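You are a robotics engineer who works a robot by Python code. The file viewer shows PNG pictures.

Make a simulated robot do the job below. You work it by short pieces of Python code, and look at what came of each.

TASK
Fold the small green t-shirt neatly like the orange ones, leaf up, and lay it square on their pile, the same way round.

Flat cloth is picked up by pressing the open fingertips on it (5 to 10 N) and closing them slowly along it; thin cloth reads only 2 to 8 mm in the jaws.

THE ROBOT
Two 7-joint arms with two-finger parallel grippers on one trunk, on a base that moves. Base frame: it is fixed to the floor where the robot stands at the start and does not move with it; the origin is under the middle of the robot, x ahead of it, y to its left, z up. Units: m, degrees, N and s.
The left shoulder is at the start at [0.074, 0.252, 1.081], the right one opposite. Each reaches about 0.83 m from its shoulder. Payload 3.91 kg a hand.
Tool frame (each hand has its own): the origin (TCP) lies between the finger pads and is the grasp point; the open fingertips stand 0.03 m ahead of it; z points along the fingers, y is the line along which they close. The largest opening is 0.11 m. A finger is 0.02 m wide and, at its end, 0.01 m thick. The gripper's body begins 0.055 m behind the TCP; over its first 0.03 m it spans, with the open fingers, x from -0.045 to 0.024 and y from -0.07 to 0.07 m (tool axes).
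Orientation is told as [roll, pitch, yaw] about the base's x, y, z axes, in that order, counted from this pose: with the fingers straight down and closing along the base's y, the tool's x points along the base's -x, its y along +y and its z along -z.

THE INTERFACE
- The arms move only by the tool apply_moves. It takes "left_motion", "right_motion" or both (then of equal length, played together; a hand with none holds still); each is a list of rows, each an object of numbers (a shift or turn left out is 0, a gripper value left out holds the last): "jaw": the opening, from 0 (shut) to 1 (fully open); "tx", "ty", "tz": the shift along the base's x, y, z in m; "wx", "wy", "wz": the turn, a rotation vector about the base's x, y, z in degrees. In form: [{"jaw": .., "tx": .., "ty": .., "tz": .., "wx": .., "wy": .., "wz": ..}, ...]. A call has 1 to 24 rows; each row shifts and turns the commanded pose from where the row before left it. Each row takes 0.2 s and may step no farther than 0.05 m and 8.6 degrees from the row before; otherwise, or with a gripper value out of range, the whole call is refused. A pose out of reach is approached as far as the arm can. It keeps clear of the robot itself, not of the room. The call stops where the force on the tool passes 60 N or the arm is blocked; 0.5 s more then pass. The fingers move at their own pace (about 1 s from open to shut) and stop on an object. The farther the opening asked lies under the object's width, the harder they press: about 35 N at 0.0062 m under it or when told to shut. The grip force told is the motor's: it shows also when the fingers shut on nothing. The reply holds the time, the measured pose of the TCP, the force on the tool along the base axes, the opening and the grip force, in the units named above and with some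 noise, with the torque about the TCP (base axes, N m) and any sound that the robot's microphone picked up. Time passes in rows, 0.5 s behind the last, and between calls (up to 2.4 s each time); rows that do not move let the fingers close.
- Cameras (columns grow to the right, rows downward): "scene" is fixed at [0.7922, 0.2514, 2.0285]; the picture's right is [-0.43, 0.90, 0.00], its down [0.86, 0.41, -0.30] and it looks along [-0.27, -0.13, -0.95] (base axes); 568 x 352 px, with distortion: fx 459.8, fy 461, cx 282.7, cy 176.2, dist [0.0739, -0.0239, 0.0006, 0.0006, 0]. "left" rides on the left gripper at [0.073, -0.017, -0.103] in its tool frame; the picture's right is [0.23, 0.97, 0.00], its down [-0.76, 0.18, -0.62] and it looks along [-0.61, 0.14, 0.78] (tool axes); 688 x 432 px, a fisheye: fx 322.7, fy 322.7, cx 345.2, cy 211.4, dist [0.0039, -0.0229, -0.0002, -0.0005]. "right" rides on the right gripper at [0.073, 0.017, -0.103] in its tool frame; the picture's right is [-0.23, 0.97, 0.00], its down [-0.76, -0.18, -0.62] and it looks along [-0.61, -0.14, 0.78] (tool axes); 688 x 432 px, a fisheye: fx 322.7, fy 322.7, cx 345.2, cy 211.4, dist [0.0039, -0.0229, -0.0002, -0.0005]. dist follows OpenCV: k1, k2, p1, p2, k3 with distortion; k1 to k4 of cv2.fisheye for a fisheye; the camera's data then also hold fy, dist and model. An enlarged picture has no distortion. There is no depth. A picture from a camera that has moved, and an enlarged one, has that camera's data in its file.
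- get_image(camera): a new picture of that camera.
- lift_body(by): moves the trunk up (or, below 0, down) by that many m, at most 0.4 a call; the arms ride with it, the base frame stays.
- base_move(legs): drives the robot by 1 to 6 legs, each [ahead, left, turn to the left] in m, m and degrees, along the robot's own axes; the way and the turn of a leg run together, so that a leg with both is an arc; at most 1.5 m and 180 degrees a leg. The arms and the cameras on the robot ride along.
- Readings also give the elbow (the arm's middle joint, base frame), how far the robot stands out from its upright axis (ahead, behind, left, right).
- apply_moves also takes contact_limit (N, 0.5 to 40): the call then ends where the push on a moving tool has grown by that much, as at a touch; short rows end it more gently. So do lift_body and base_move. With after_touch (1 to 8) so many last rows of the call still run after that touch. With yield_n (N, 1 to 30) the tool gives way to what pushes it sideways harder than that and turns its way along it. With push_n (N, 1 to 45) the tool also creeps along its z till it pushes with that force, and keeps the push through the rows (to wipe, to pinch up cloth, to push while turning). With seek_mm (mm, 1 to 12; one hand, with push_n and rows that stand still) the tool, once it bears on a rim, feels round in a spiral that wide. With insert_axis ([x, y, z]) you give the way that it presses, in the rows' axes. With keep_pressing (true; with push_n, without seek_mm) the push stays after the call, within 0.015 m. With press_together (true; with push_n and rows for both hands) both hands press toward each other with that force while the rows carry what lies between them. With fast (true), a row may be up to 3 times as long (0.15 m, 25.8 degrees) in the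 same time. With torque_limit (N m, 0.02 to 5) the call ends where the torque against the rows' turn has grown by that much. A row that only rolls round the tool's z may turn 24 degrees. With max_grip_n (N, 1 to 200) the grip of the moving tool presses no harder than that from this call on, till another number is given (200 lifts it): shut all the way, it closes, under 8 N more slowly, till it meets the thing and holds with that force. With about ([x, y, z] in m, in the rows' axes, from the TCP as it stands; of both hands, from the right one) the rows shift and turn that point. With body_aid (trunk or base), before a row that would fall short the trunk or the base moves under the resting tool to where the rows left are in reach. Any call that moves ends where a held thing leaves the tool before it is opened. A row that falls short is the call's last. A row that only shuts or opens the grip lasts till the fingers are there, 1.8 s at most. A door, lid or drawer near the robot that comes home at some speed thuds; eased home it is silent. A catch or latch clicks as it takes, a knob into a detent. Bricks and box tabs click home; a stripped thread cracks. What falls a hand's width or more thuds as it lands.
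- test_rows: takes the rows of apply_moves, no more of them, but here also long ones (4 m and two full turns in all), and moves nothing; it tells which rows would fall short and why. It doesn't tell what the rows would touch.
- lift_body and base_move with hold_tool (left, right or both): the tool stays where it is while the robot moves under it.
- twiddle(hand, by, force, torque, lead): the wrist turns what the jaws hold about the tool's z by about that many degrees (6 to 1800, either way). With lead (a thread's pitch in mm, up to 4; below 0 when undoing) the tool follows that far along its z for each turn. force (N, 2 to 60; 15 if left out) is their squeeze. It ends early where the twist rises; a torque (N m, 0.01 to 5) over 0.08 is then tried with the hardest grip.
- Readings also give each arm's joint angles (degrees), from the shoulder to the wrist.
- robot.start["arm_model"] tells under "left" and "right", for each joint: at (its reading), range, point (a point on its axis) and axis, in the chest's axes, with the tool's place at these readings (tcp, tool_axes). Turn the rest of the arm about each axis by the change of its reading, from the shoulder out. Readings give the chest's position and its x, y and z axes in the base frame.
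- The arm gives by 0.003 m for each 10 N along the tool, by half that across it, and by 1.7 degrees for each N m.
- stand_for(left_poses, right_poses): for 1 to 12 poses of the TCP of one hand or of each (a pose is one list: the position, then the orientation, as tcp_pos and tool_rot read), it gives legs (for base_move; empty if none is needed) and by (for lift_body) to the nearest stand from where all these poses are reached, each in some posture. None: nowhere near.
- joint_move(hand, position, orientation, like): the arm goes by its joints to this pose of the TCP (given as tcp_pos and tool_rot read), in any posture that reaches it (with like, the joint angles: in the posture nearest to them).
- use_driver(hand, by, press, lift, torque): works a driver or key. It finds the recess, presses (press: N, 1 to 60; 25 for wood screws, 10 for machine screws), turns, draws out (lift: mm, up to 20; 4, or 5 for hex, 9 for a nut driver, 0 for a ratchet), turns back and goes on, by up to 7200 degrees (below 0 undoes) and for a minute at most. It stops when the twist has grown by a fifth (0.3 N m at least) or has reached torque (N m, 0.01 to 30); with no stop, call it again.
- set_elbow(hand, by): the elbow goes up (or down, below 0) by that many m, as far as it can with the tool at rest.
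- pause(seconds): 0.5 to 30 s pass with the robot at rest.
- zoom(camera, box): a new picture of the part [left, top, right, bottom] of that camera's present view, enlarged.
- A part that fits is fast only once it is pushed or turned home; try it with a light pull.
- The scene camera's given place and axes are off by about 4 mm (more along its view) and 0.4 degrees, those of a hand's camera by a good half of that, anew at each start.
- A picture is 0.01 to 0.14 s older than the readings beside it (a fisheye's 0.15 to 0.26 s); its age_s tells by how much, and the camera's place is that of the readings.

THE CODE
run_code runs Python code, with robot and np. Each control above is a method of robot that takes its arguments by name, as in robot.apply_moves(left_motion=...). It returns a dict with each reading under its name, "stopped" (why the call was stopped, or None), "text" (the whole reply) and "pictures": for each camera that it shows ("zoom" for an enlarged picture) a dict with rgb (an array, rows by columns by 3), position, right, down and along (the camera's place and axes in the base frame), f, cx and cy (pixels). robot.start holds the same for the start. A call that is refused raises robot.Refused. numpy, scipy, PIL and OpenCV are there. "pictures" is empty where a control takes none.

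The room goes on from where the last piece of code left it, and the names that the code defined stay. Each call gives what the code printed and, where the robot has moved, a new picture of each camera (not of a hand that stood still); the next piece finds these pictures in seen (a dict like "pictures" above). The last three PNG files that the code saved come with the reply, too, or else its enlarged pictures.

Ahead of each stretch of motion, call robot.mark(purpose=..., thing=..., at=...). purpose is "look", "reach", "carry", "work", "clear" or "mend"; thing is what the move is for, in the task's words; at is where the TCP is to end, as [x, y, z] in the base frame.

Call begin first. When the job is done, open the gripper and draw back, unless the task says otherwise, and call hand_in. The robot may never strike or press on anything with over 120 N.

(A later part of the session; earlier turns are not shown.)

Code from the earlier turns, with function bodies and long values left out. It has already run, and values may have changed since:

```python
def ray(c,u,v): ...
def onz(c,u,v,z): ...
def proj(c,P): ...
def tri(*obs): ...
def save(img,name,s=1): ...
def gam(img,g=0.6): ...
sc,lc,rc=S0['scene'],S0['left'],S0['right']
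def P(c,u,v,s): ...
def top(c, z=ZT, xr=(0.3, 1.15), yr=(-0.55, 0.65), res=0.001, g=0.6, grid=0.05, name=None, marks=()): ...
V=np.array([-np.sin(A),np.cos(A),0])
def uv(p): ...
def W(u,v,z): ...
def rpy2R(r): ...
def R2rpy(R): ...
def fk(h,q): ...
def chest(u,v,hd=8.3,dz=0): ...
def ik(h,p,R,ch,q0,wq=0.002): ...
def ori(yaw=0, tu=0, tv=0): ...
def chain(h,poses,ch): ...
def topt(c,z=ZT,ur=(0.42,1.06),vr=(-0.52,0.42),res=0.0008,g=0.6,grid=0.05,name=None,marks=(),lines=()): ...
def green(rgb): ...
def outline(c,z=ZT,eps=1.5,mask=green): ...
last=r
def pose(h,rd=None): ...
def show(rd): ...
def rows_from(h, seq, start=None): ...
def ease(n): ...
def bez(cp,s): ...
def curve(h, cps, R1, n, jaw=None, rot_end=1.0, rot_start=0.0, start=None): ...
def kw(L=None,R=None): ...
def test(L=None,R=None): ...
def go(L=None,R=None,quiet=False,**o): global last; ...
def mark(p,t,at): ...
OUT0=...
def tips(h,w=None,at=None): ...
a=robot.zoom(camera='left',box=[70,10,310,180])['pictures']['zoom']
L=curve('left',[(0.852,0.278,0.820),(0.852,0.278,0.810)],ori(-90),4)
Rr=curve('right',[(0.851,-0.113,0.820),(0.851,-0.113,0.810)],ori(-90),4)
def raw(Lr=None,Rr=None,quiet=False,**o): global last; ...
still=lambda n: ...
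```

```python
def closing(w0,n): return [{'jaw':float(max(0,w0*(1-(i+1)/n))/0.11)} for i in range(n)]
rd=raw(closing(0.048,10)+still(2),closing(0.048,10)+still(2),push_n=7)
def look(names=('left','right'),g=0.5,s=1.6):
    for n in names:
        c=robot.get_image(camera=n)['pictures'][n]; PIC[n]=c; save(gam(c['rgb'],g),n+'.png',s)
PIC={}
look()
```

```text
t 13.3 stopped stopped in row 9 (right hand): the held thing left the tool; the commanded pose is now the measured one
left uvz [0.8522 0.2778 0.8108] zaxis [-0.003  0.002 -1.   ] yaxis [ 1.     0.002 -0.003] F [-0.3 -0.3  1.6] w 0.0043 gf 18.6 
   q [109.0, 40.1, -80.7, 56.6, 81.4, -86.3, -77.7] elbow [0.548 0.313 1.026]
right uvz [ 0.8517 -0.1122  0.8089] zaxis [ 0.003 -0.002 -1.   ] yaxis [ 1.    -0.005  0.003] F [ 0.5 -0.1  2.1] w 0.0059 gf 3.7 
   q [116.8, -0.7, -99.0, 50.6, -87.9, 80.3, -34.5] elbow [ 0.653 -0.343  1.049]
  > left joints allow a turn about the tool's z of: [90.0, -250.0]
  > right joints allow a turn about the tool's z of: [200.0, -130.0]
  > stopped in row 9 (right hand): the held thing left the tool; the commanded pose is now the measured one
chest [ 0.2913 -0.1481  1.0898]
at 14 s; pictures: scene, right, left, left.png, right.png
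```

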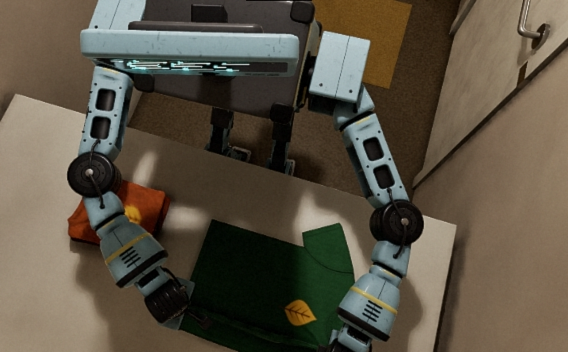

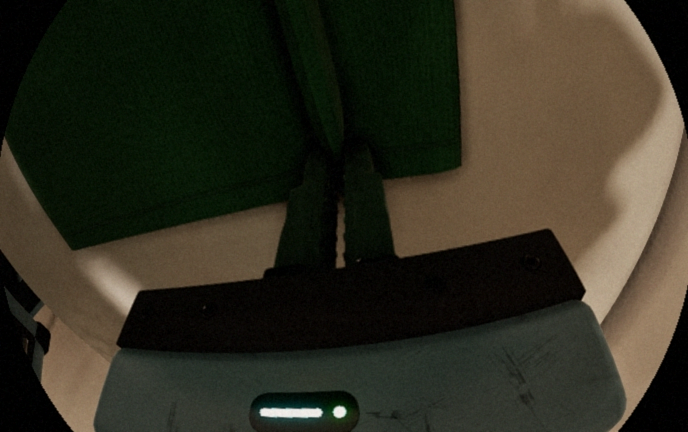

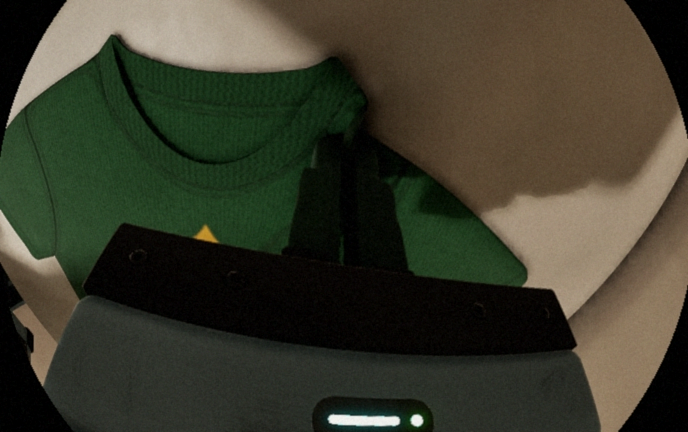

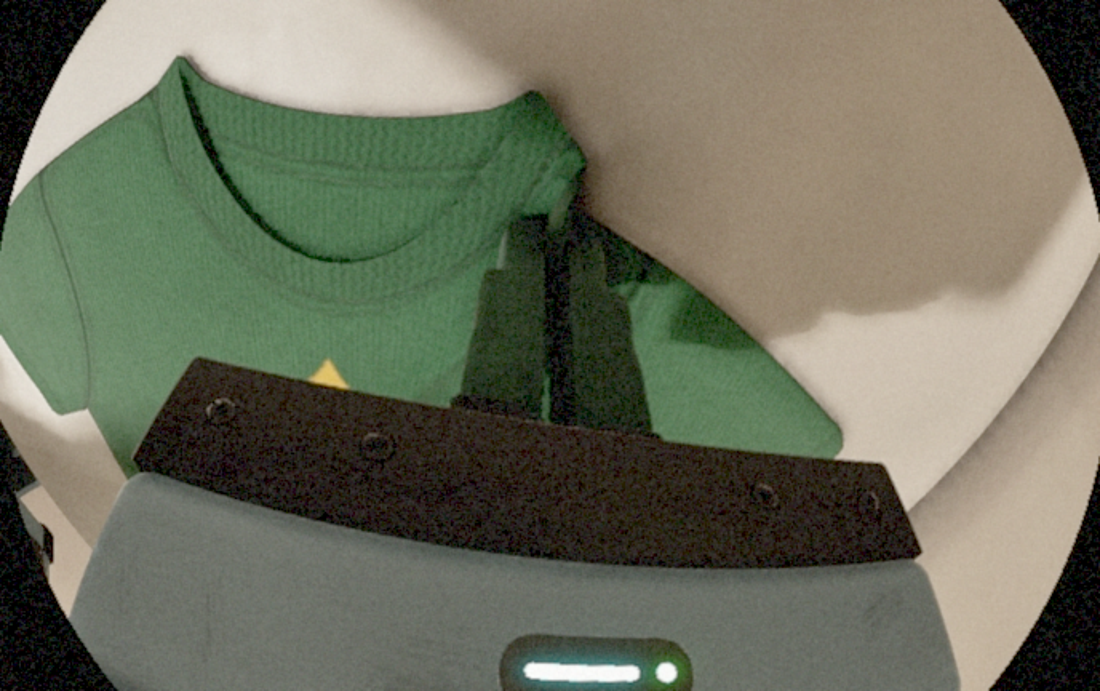

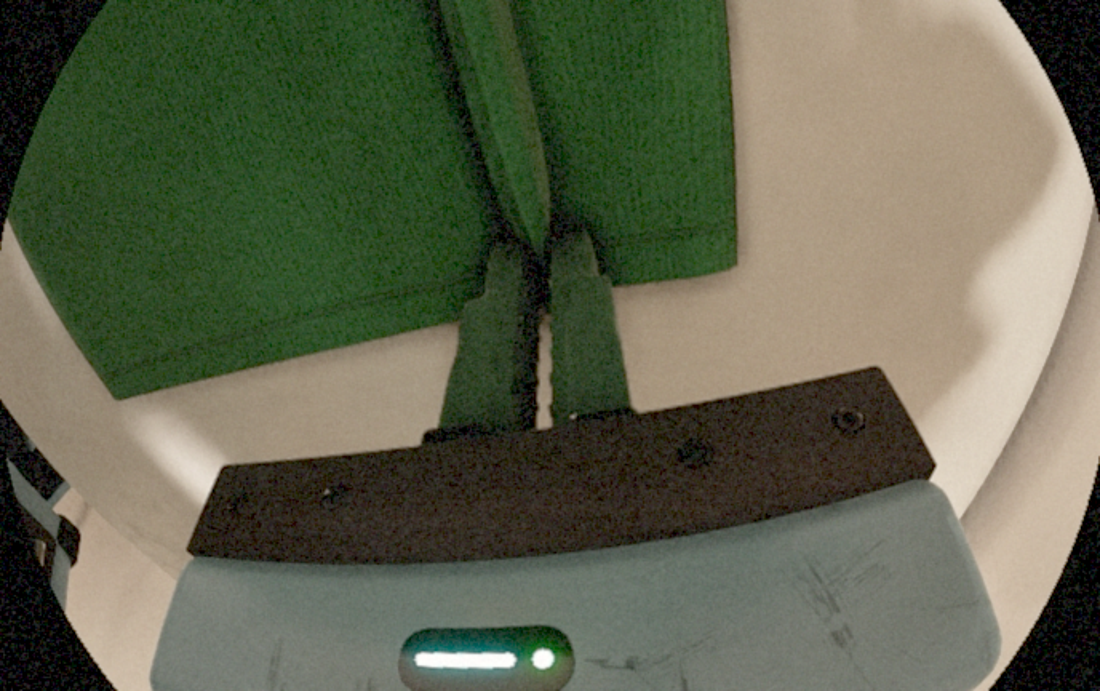

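```python
rd=raw([{'jaw':0.0}]+still(1),[{'jaw':0.0}]+still(1))
if rd['stopped'] is None and min(rd['left_grip_width'],rd['right_grip_width'])>0.0012:
    mark('work','green t-shirt: lift by the fold line to turn it over',(0.93,0.278,1.18))
    L=curve('left',[(0.852,0.279,0.87),(0.86,0.279,0.93)],ori(-90,8),9)
    Rr=curve('right',[(0.852,-0.113,0.87),(0.86,-0.113,0.93)],ori(-90,8),9)
    rd=go(L,Rr)
look()
```

```text
t 14.3 stopped None
left uvz [0.8521 0.2777 0.8107] zaxis [-0.003  0.002 -1.   ] yaxis [ 1.     0.002 -0.003] F [0.  0.  2.3] w 0.004 gf 35.1 
   q [109.0, 40.1, -80.7, 56.7, 81.4, -86.3, -77.6] elbow [0.548 0.313 1.026]
right uvz [ 0.8514 -0.112   0.8089] zaxis [ 0.005 -0.002 -1.   ] yaxis [ 1.    -0.005  0.005] F [0.5 0.2 2.1] w 0.0036 gf 25.7 
   q [116.8, -0.6, -99.1, 50.8, -88.0, 80.2, -34.3] elbow [ 0.653 -0.344  1.049]
  > left joints allow a turn about the tool's z of: [90.0, -250.0]
  > right joints allow a turn about the tool's z of: [200.0, -130.0]
chest [ 0.2913 -0.148   1.0895]
t 16.6 stopped None
left uvz [0.8603 0.2795 0.9286] zaxis [ 0.141 -0.002 -0.99 ] yaxis [ 0.99  -0.005  0.141] F [ 0.  -0.6 -0.5] w 0.004 gf 34.8 
   q [118.2, 45.1, -77.1, 65.8, 81.5, -91.1, -74.3] elbow [0.533 0.336 1.073]
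right uvz [ 0.8599 -0.1124  0.9286] zaxis [ 0.134  0.004 -0.991] yaxis [0.991 0.001 0.134] F [ 0.2  0.4 -0.5] w 0.0036 gf 25.4 
   q [128.2, 3.1, -95.5, 59.8, -88.0, 85.2, -29.7] elbow [ 0.655 -0.365  1.117]
  > left joints allow a turn about the tool's z of: [90.0, -250.0]
  > right joints allow a turn about the tool's z of: [200.0, -140.0]
chest [ 0.2916 -0.1477  1.0893]
at 17 s; pictures: scene, right, left, left.png, right.png
```

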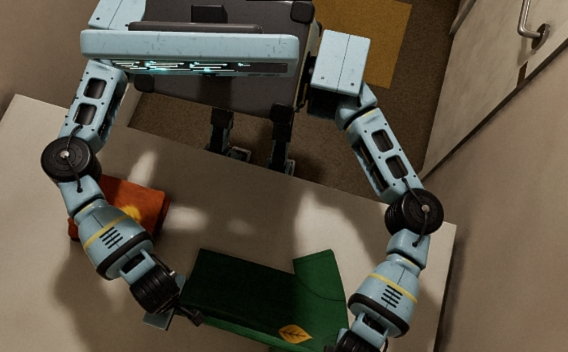

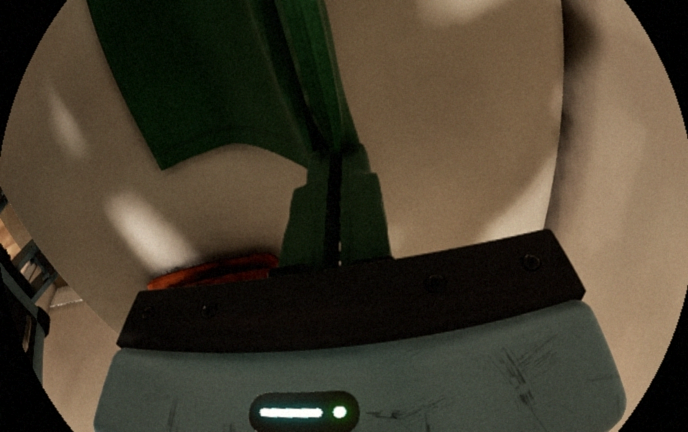

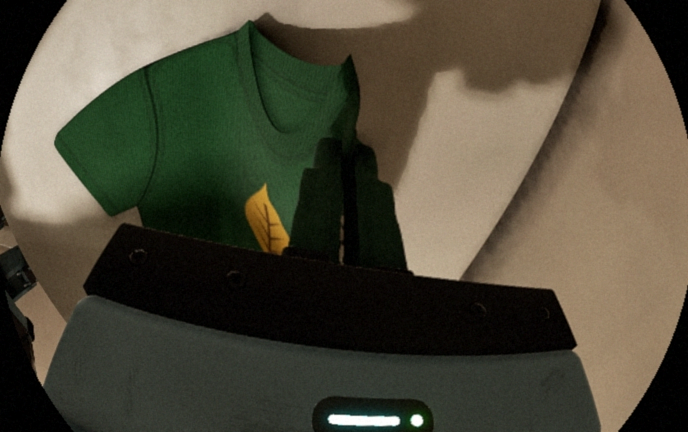

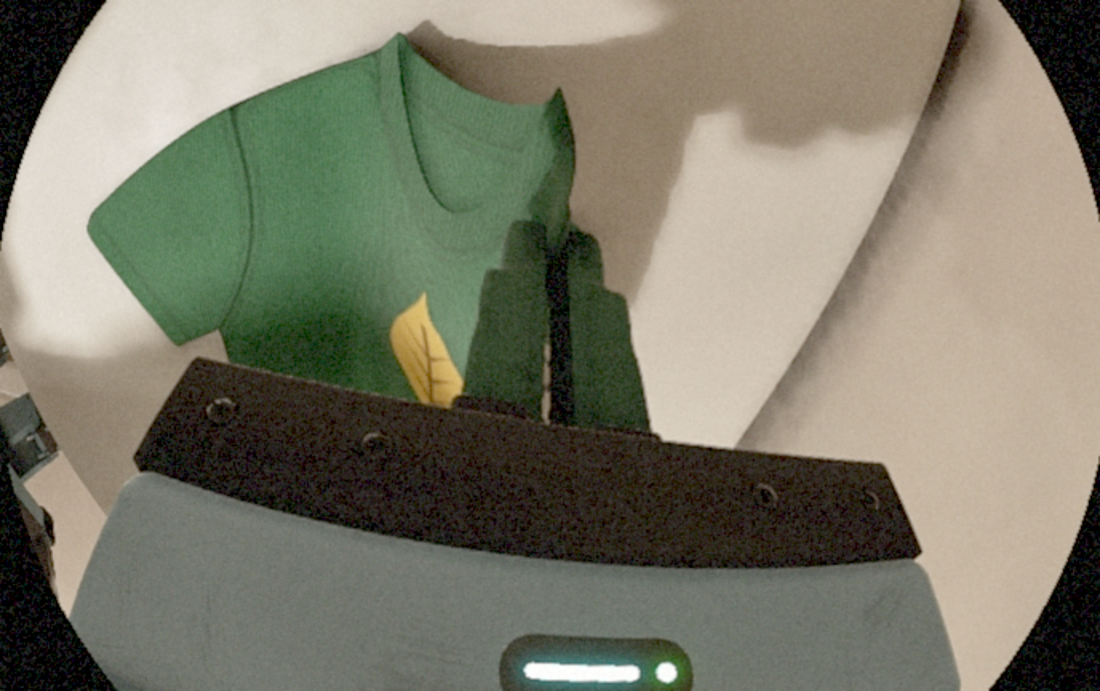

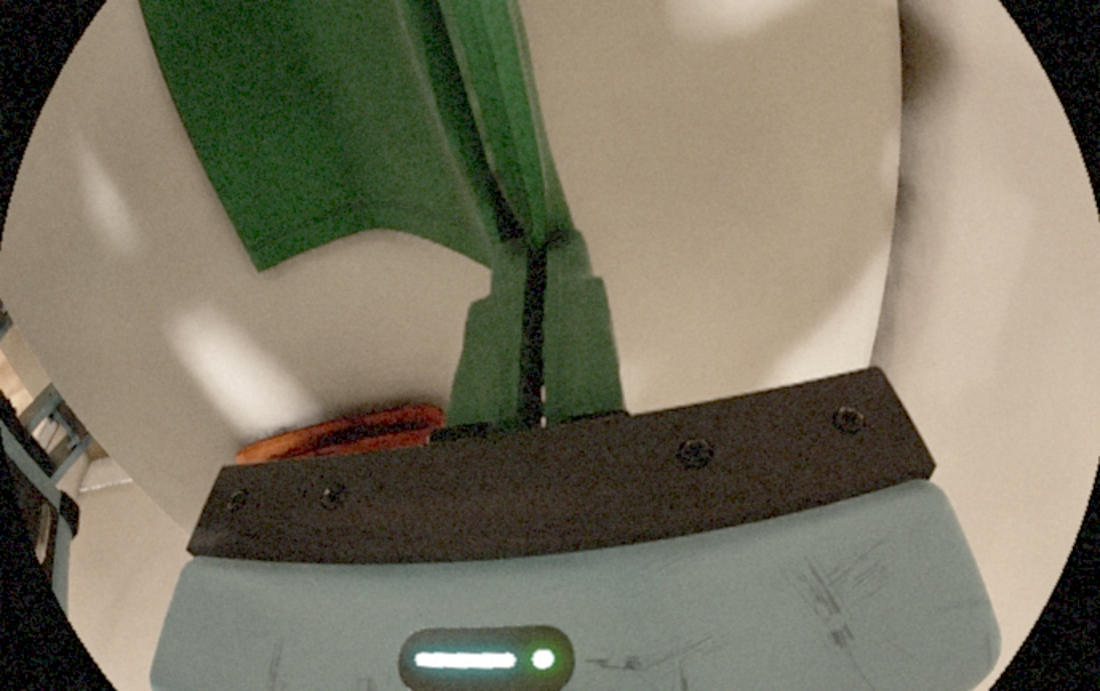

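```python
L=curve('left',[(0.88,0.280,1.05),(0.915,0.280,1.16)],ori(-90,28),14)
Rr=curve('right',[(0.88,-0.113,1.05),(0.915,-0.113,1.16)],ori(-90,28),14)
t=robot.test_rows(**kw(L,Rr))['text']; print(t)
if 'every row is in reach' in t:
    rd=go(L,Rr)
look()
```

```text
every row is in reach
t 20.6 stopped None
left uvz [0.9146 0.2794 1.1611] zaxis [ 0.468 -0.001 -0.884] yaxis [0.884 0.002 0.468] F [ 0.2 -0.9 -0.6] w 0.004 gf 35.4 
   q [138.5, 33.8, -70.5, 45.1, 76.0, -93.0, -83.7] elbow [0.557 0.284 1.176]
right uvz [ 0.9146 -0.1131  1.1609] zaxis [ 0.473 -0.006 -0.881] yaxis [ 0.881 -0.001  0.473] F [ 0.2  0.5 -0.1] w 0.0036 gf 24.9 
   q [147.1, -6.7, -91.0, 35.7, -92.2, 89.3, -44.2] elbow [ 0.614 -0.311  1.222]
  > left joints allow a turn about the tool's z of: [90.0, -260.0]
  > right joints allow a turn about the tool's z of: [210.0, -120.0]
chest [ 0.2915 -0.148   1.0898]
at 21 s; pictures: scene, right, left, left.png, right.png
```

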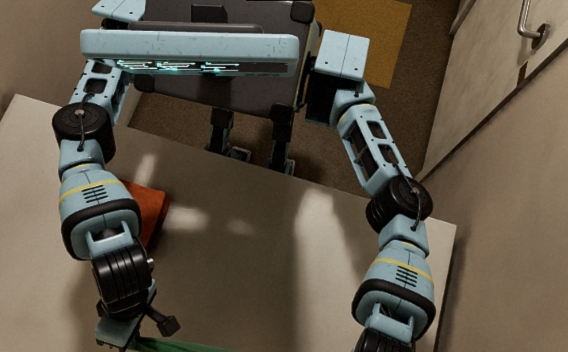

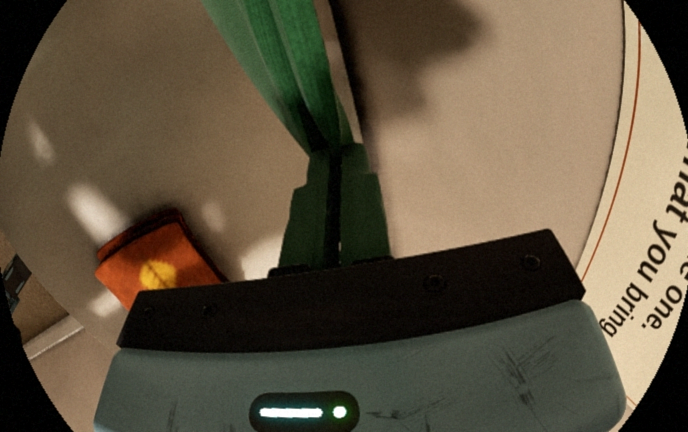

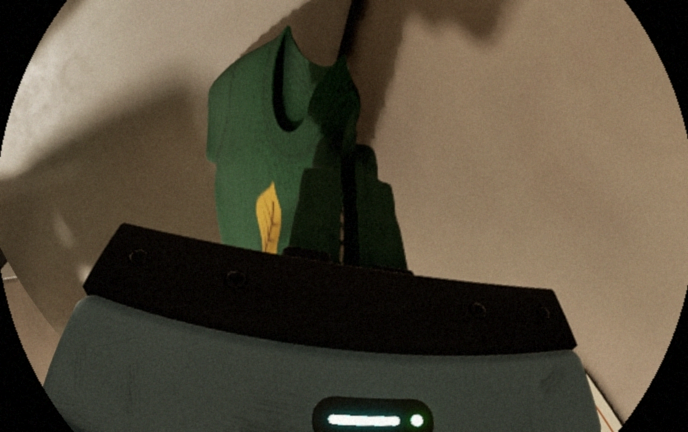

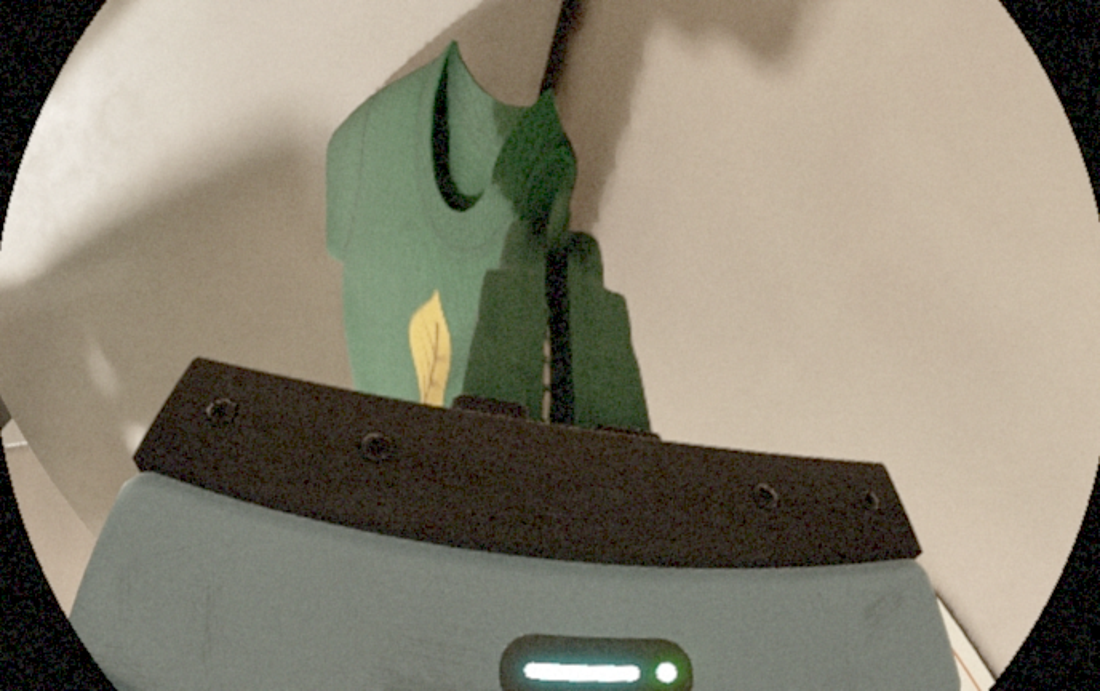

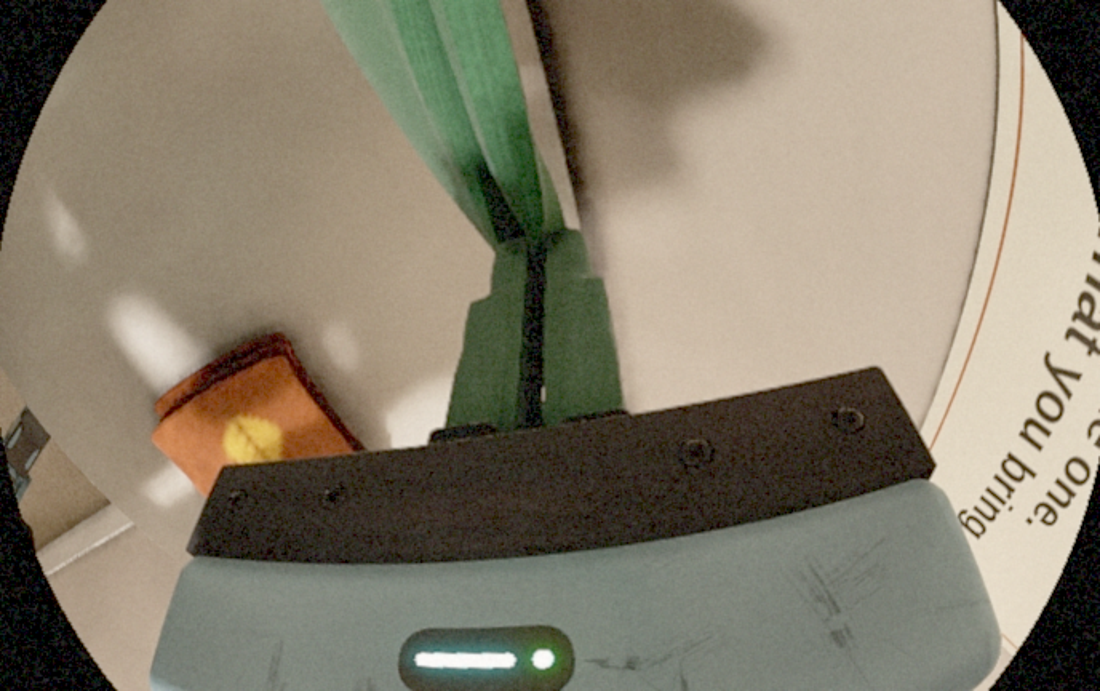

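```python
mark('work','green t-shirt: lay it leaf down with the first side folded in',(0.555,0.28,0.82))
def laypath(h,v,n,R1):
    return curve(h,[(0.905,v,1.11),(0.78,v,1.035),(0.60,v,0.865)],R1,n)
L=laypath('left',0.280,22,ori(-90,28)); Rr=laypath('right',-0.113,22,ori(-90,28))
print(np.array([uv(s[0]) for s in L])[:,[0,2]].T)
L2=L+[(W(0.555,0.28,0.82),ori(-90,28),None)]; R2=Rr+[(W(0.555,-0.113,0.82),ori(-90,28),None)]
t=robot.test_rows(**kw(L2,R2))['text']; print(t)
```

```text
[[0.9111 0.9044 0.8947 0.8827 0.8688 0.8532 0.8365 0.8188 0.8005 0.7818
  0.7629 0.744  0.7254 0.7072 0.6897 0.673  0.6574 0.6429 0.6297 0.6181
  0.6081 0.6   ]
 [1.1505 1.1387 1.1261 1.113  1.0994 1.0853 1.0707 1.0556 1.0403 1.0246
  1.0088 0.993  0.9772 0.9616 0.9464 0.9317 0.9178 0.9047 0.8927 0.882
  0.8727 0.865 ]]
every row is in reach
at 21 s; pictures: scene
```

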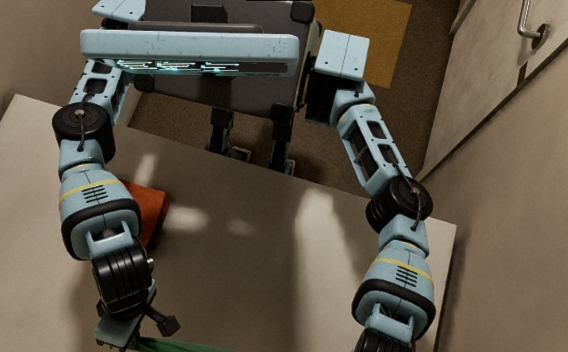

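```python
rd=go(L,Rr)
look()
zs=robot.zoom(camera='scene',box=[150,170,420,352])['pictures']['zoom']
topt(zs,0.78,ur=(0.44,1.0),vr=(-0.25,0.4),res=0.0006,grid=0.05,name='t1.png',g=0.5);
```

```text
t 26.1 stopped None
left uvz [0.6004 0.28   0.8642] zaxis [ 0.465  0.005 -0.885] yaxis [0.885 0.001 0.465] F [ 0.4 -1.1 -0.6] w 0.004 gf 35.1 
   q [105.3, 98.6, -86.2, 138.4, 63.5, -59.2, -46.3] elbow [0.252 0.436 1.087]
right uvz [ 0.6008 -0.1131  0.8638] zaxis [ 0.471  0.001 -0.882] yaxis [ 0.882 -0.005  0.471] F [0.5 0.4 0.3] w 0.0036 gf 25.2 
   q [132.4, 3.2, -107.2, 126.3, -113.2, 87.3, 40.0] elbow [ 0.653 -0.367  1.137]
  > left joints allow a turn about the tool's z of: [120.0, -220.0]
  > right joints allow a turn about the tool's z of: [150.0, -220.0]
chest [ 0.2917 -0.1481  1.0903]
at 26 s; pictures: scene, right, left, left.png, right.png, t1.png
```

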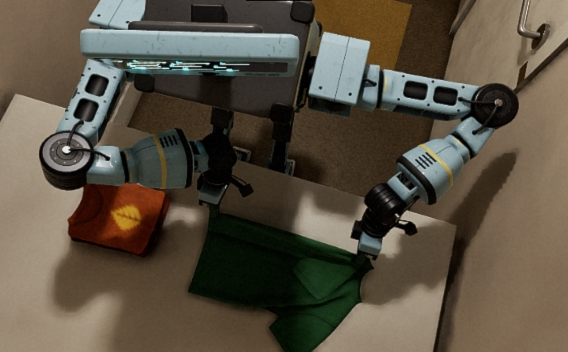

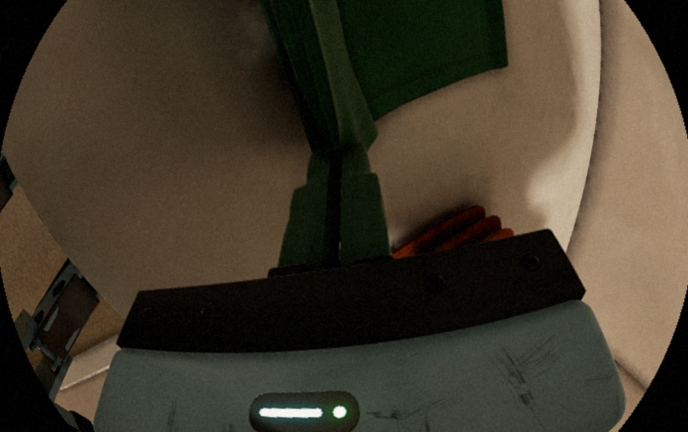

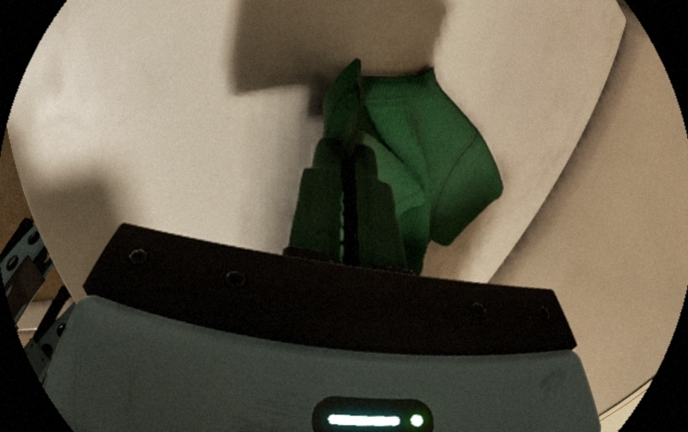

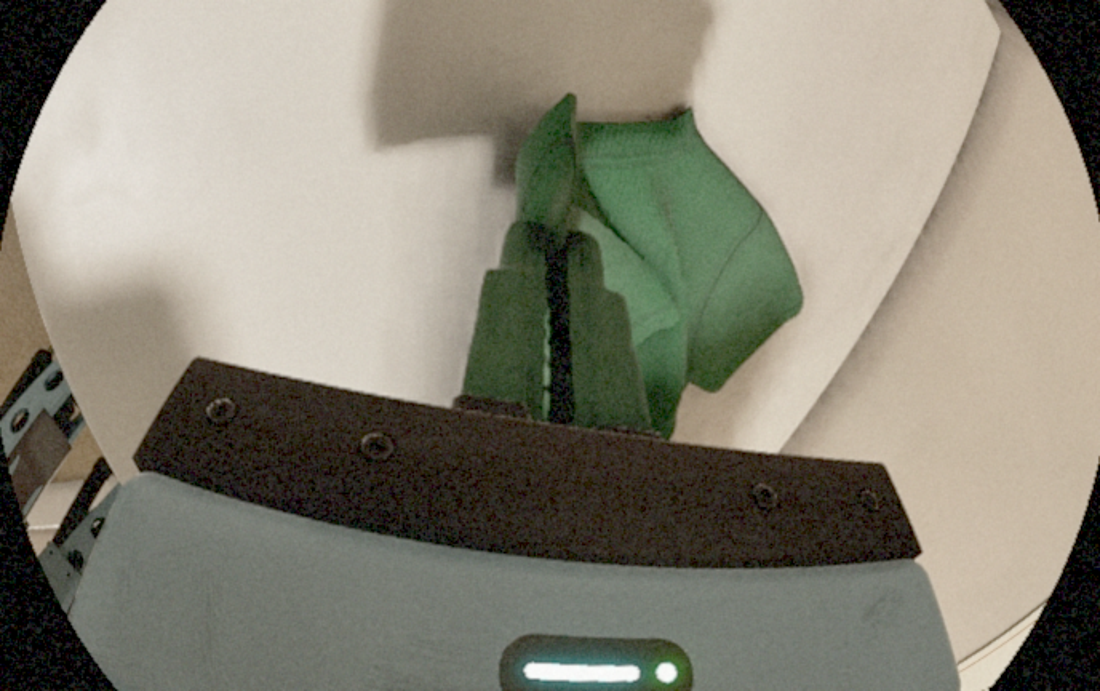

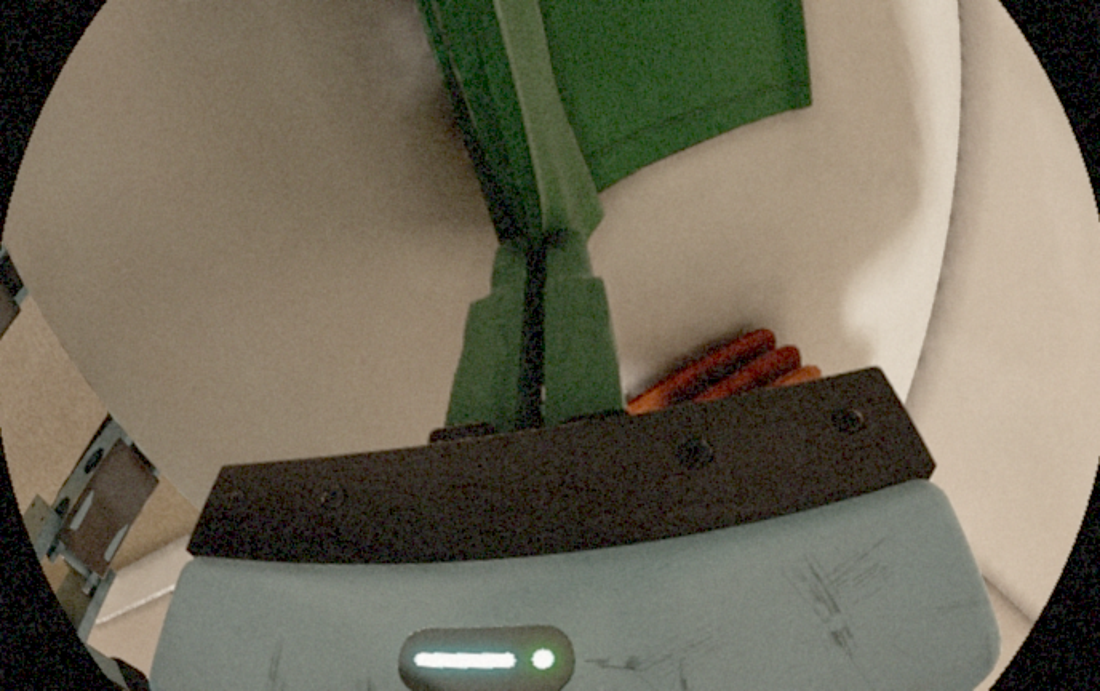

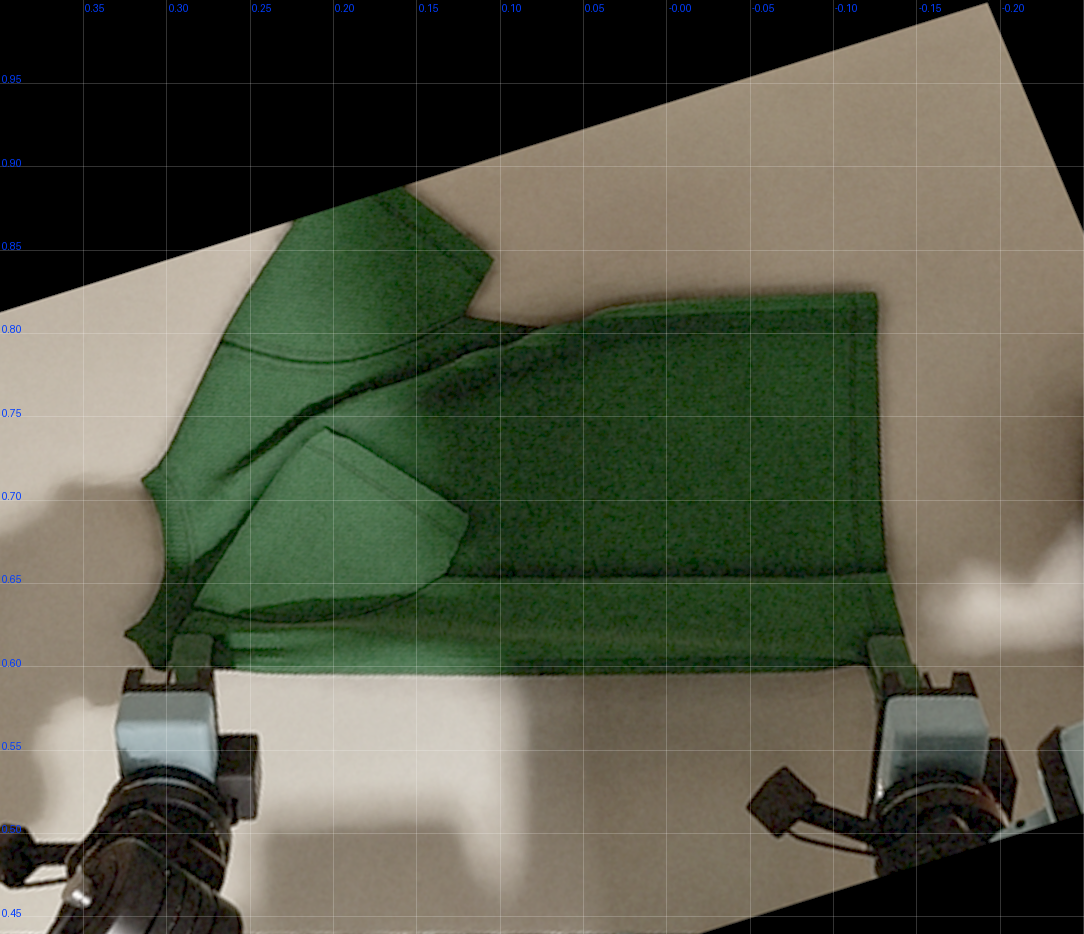

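```python
for px in ((537,38),(520,28)):
    o,d=ray(sc,*px); 
    for vv in (0.54,0.49): print(uv(o+d*(vv-o@V)/(d@V)))
L=curve('left',[(0.57,0.281,0.83),(0.548,0.281,0.820)],ori(-90,20),8)
Rr=curve('right',[(0.57,-0.113,0.83),(0.548,-0.113,0.819)],ori(-90,20),8)
t=robot.test_rows(**kw(L,Rr))['text']; print(t)
q=np.array(last['left_joint angles'],float)
ch=(np.array(last['chest position']),np.array(last['chest axes']).T)
print(ik('left',L[-1][0],L[-1][1],ch,q))
```

```text
[-0.0251  0.54    0.9994]
[0.0791 0.49   1.1263]
[-0.149  0.54   0.872]
[-0.0295  0.49    1.0146]
every row is in reach
(array([100.8129, 102.2724, -91.4524, 140.7929,  61.8053, -57.8642,
       -47.3269]), np.float64(8.103077309352932e-07), np.float64(0.00027668656817970457), array([0.2317, 0.4328, 1.0937]))
at 26 s; pictures: scene
```

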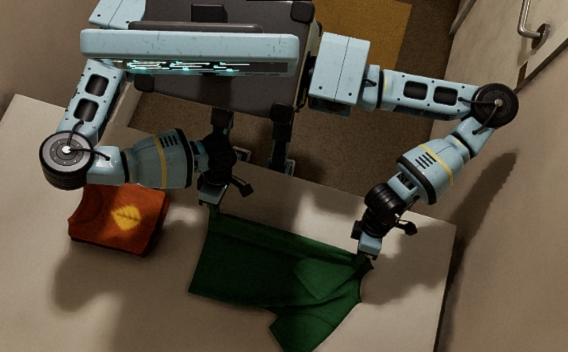

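```python
rd=go(L,Rr)
def scene_top(name='t1.png',z=0.782,box=(150,170,420,352),ur=(0.44,0.96),vr=(-0.25,0.4),res=0.0006,**k):
    global zs
    zs=robot.zoom(camera='scene',box=list(box))['pictures']['zoom']
    topt(zs,z,ur=ur,vr=vr,res=res,name=name,g=0.5,**k)
look(); scene_top()
```

```text
t 28.4 stopped None
left uvz [0.5478 0.2811 0.8199] zaxis [ 0.345 -0.001 -0.938] yaxis [0.938 0.002 0.345] F [ 0.4 -0.9 -0.4] w 0.004 gf 35.4 
   q [99.1, 102.5, -90.1, 140.9, 61.6, -57.2, -47.0] elbow [0.231 0.433 1.096]
right uvz [ 0.548  -0.1132  0.8193] zaxis [ 0.34  -0.002 -0.94 ] yaxis [0.94  0.001 0.34 ] F [0.1 0.7 0.5] w 0.0036 gf 25.5 
   q [125.5, 0.2, -109.1, 127.7, -113.1, 86.1, 44.6] elbow [ 0.655 -0.349  1.095]
  > left joints allow a turn about the tool's z of: [120.0, -220.0]
  > right joints allow a turn about the tool's z of: [140.0, -160.0]
chest [ 0.2916 -0.1481  1.0902]
at 28 s; pictures: scene, right, left, left.png, right.png, t1.png
```

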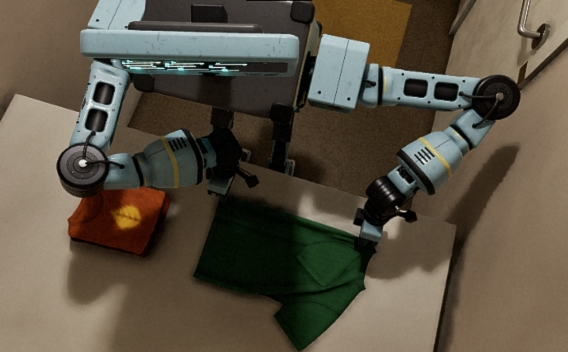

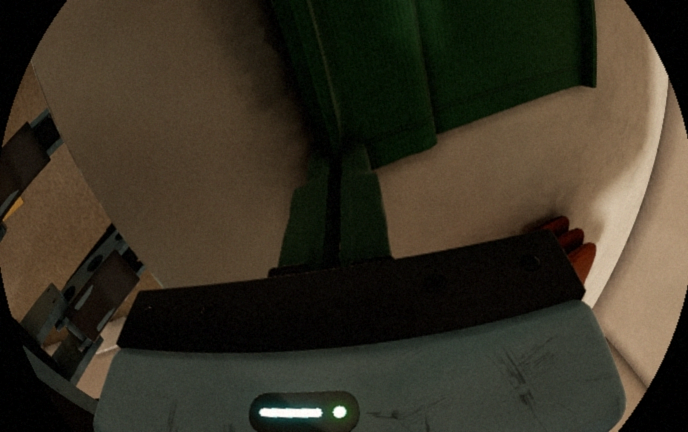

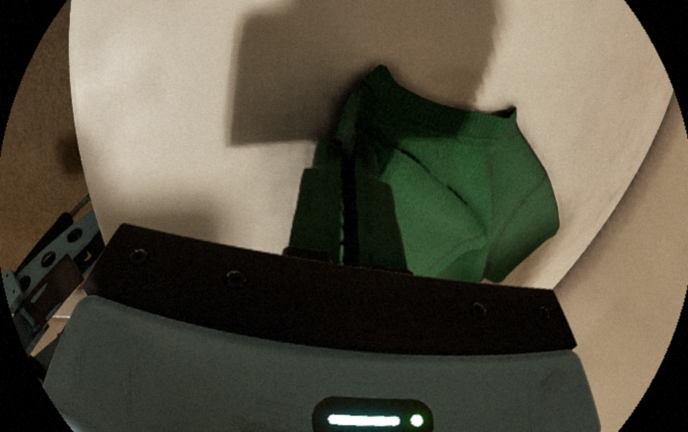

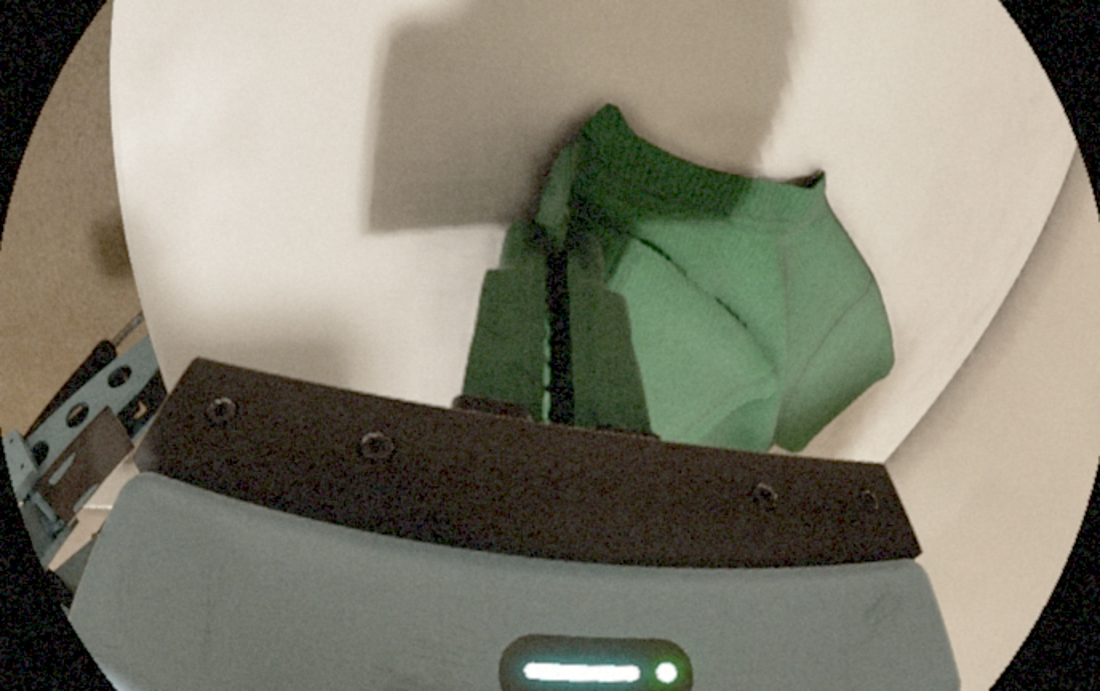

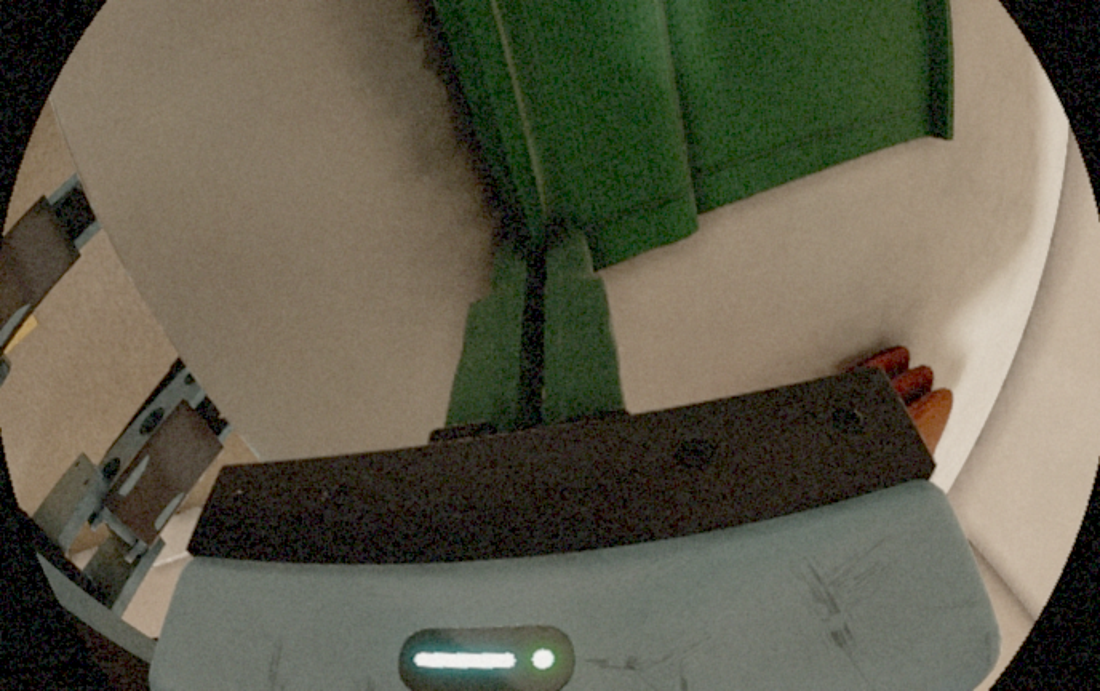

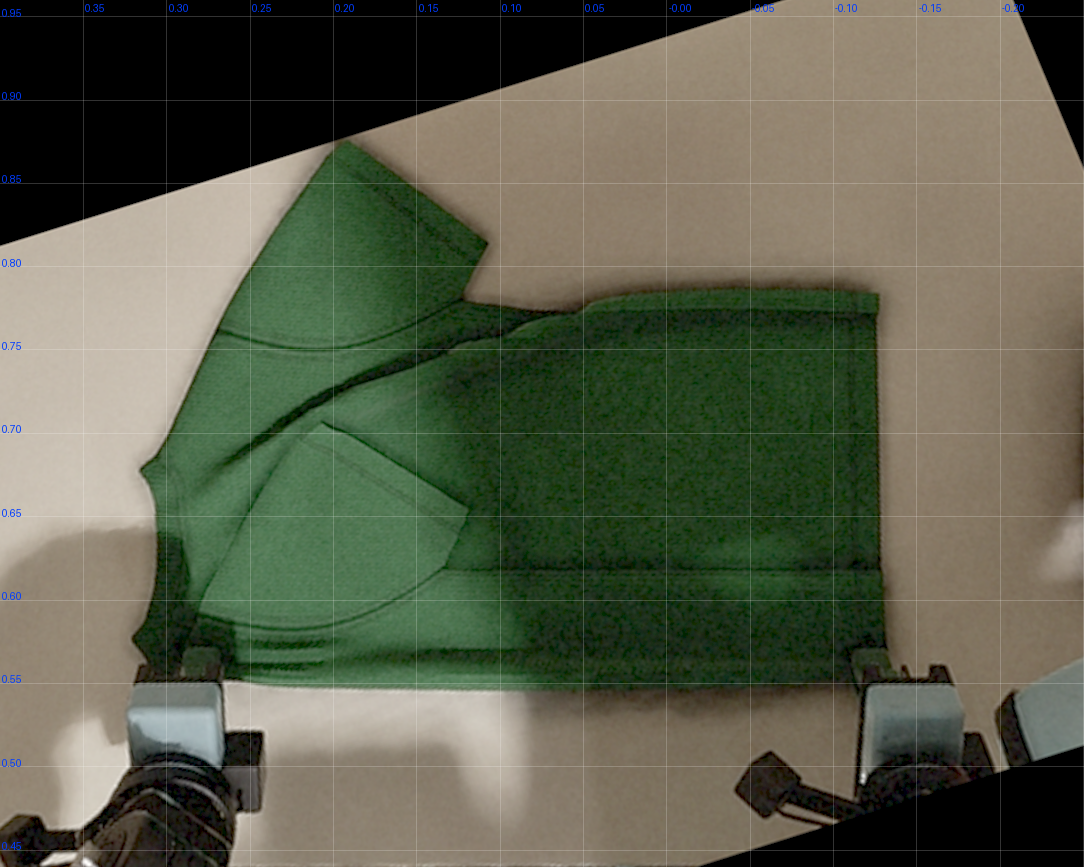

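```python
a=robot.zoom(camera='scene',box=[225,255,365,352])['pictures']['zoom']
b=robot.zoom(camera='right',box=[480,0,640,130])['pictures']['zoom']
c=robot.zoom(camera='left',box=[350,70,580,290])['pictures']['zoom']
def enh(img,p=99.0):
    g=img.astype(float); m=green(img); top_=np.percentile(g[...,1][m],p)*1.25
    return (255*np.clip(g/top_,0,1)**0.8).astype(np.uint8)
save(enh(a['rgb']),'a.png',2);save(enh(b['rgb']),'b.png',1.4);save(enh(c['rgb']),'c.png',1.4)
```

```text
at 28 s; pictures: a.png, b.png, c.png
```

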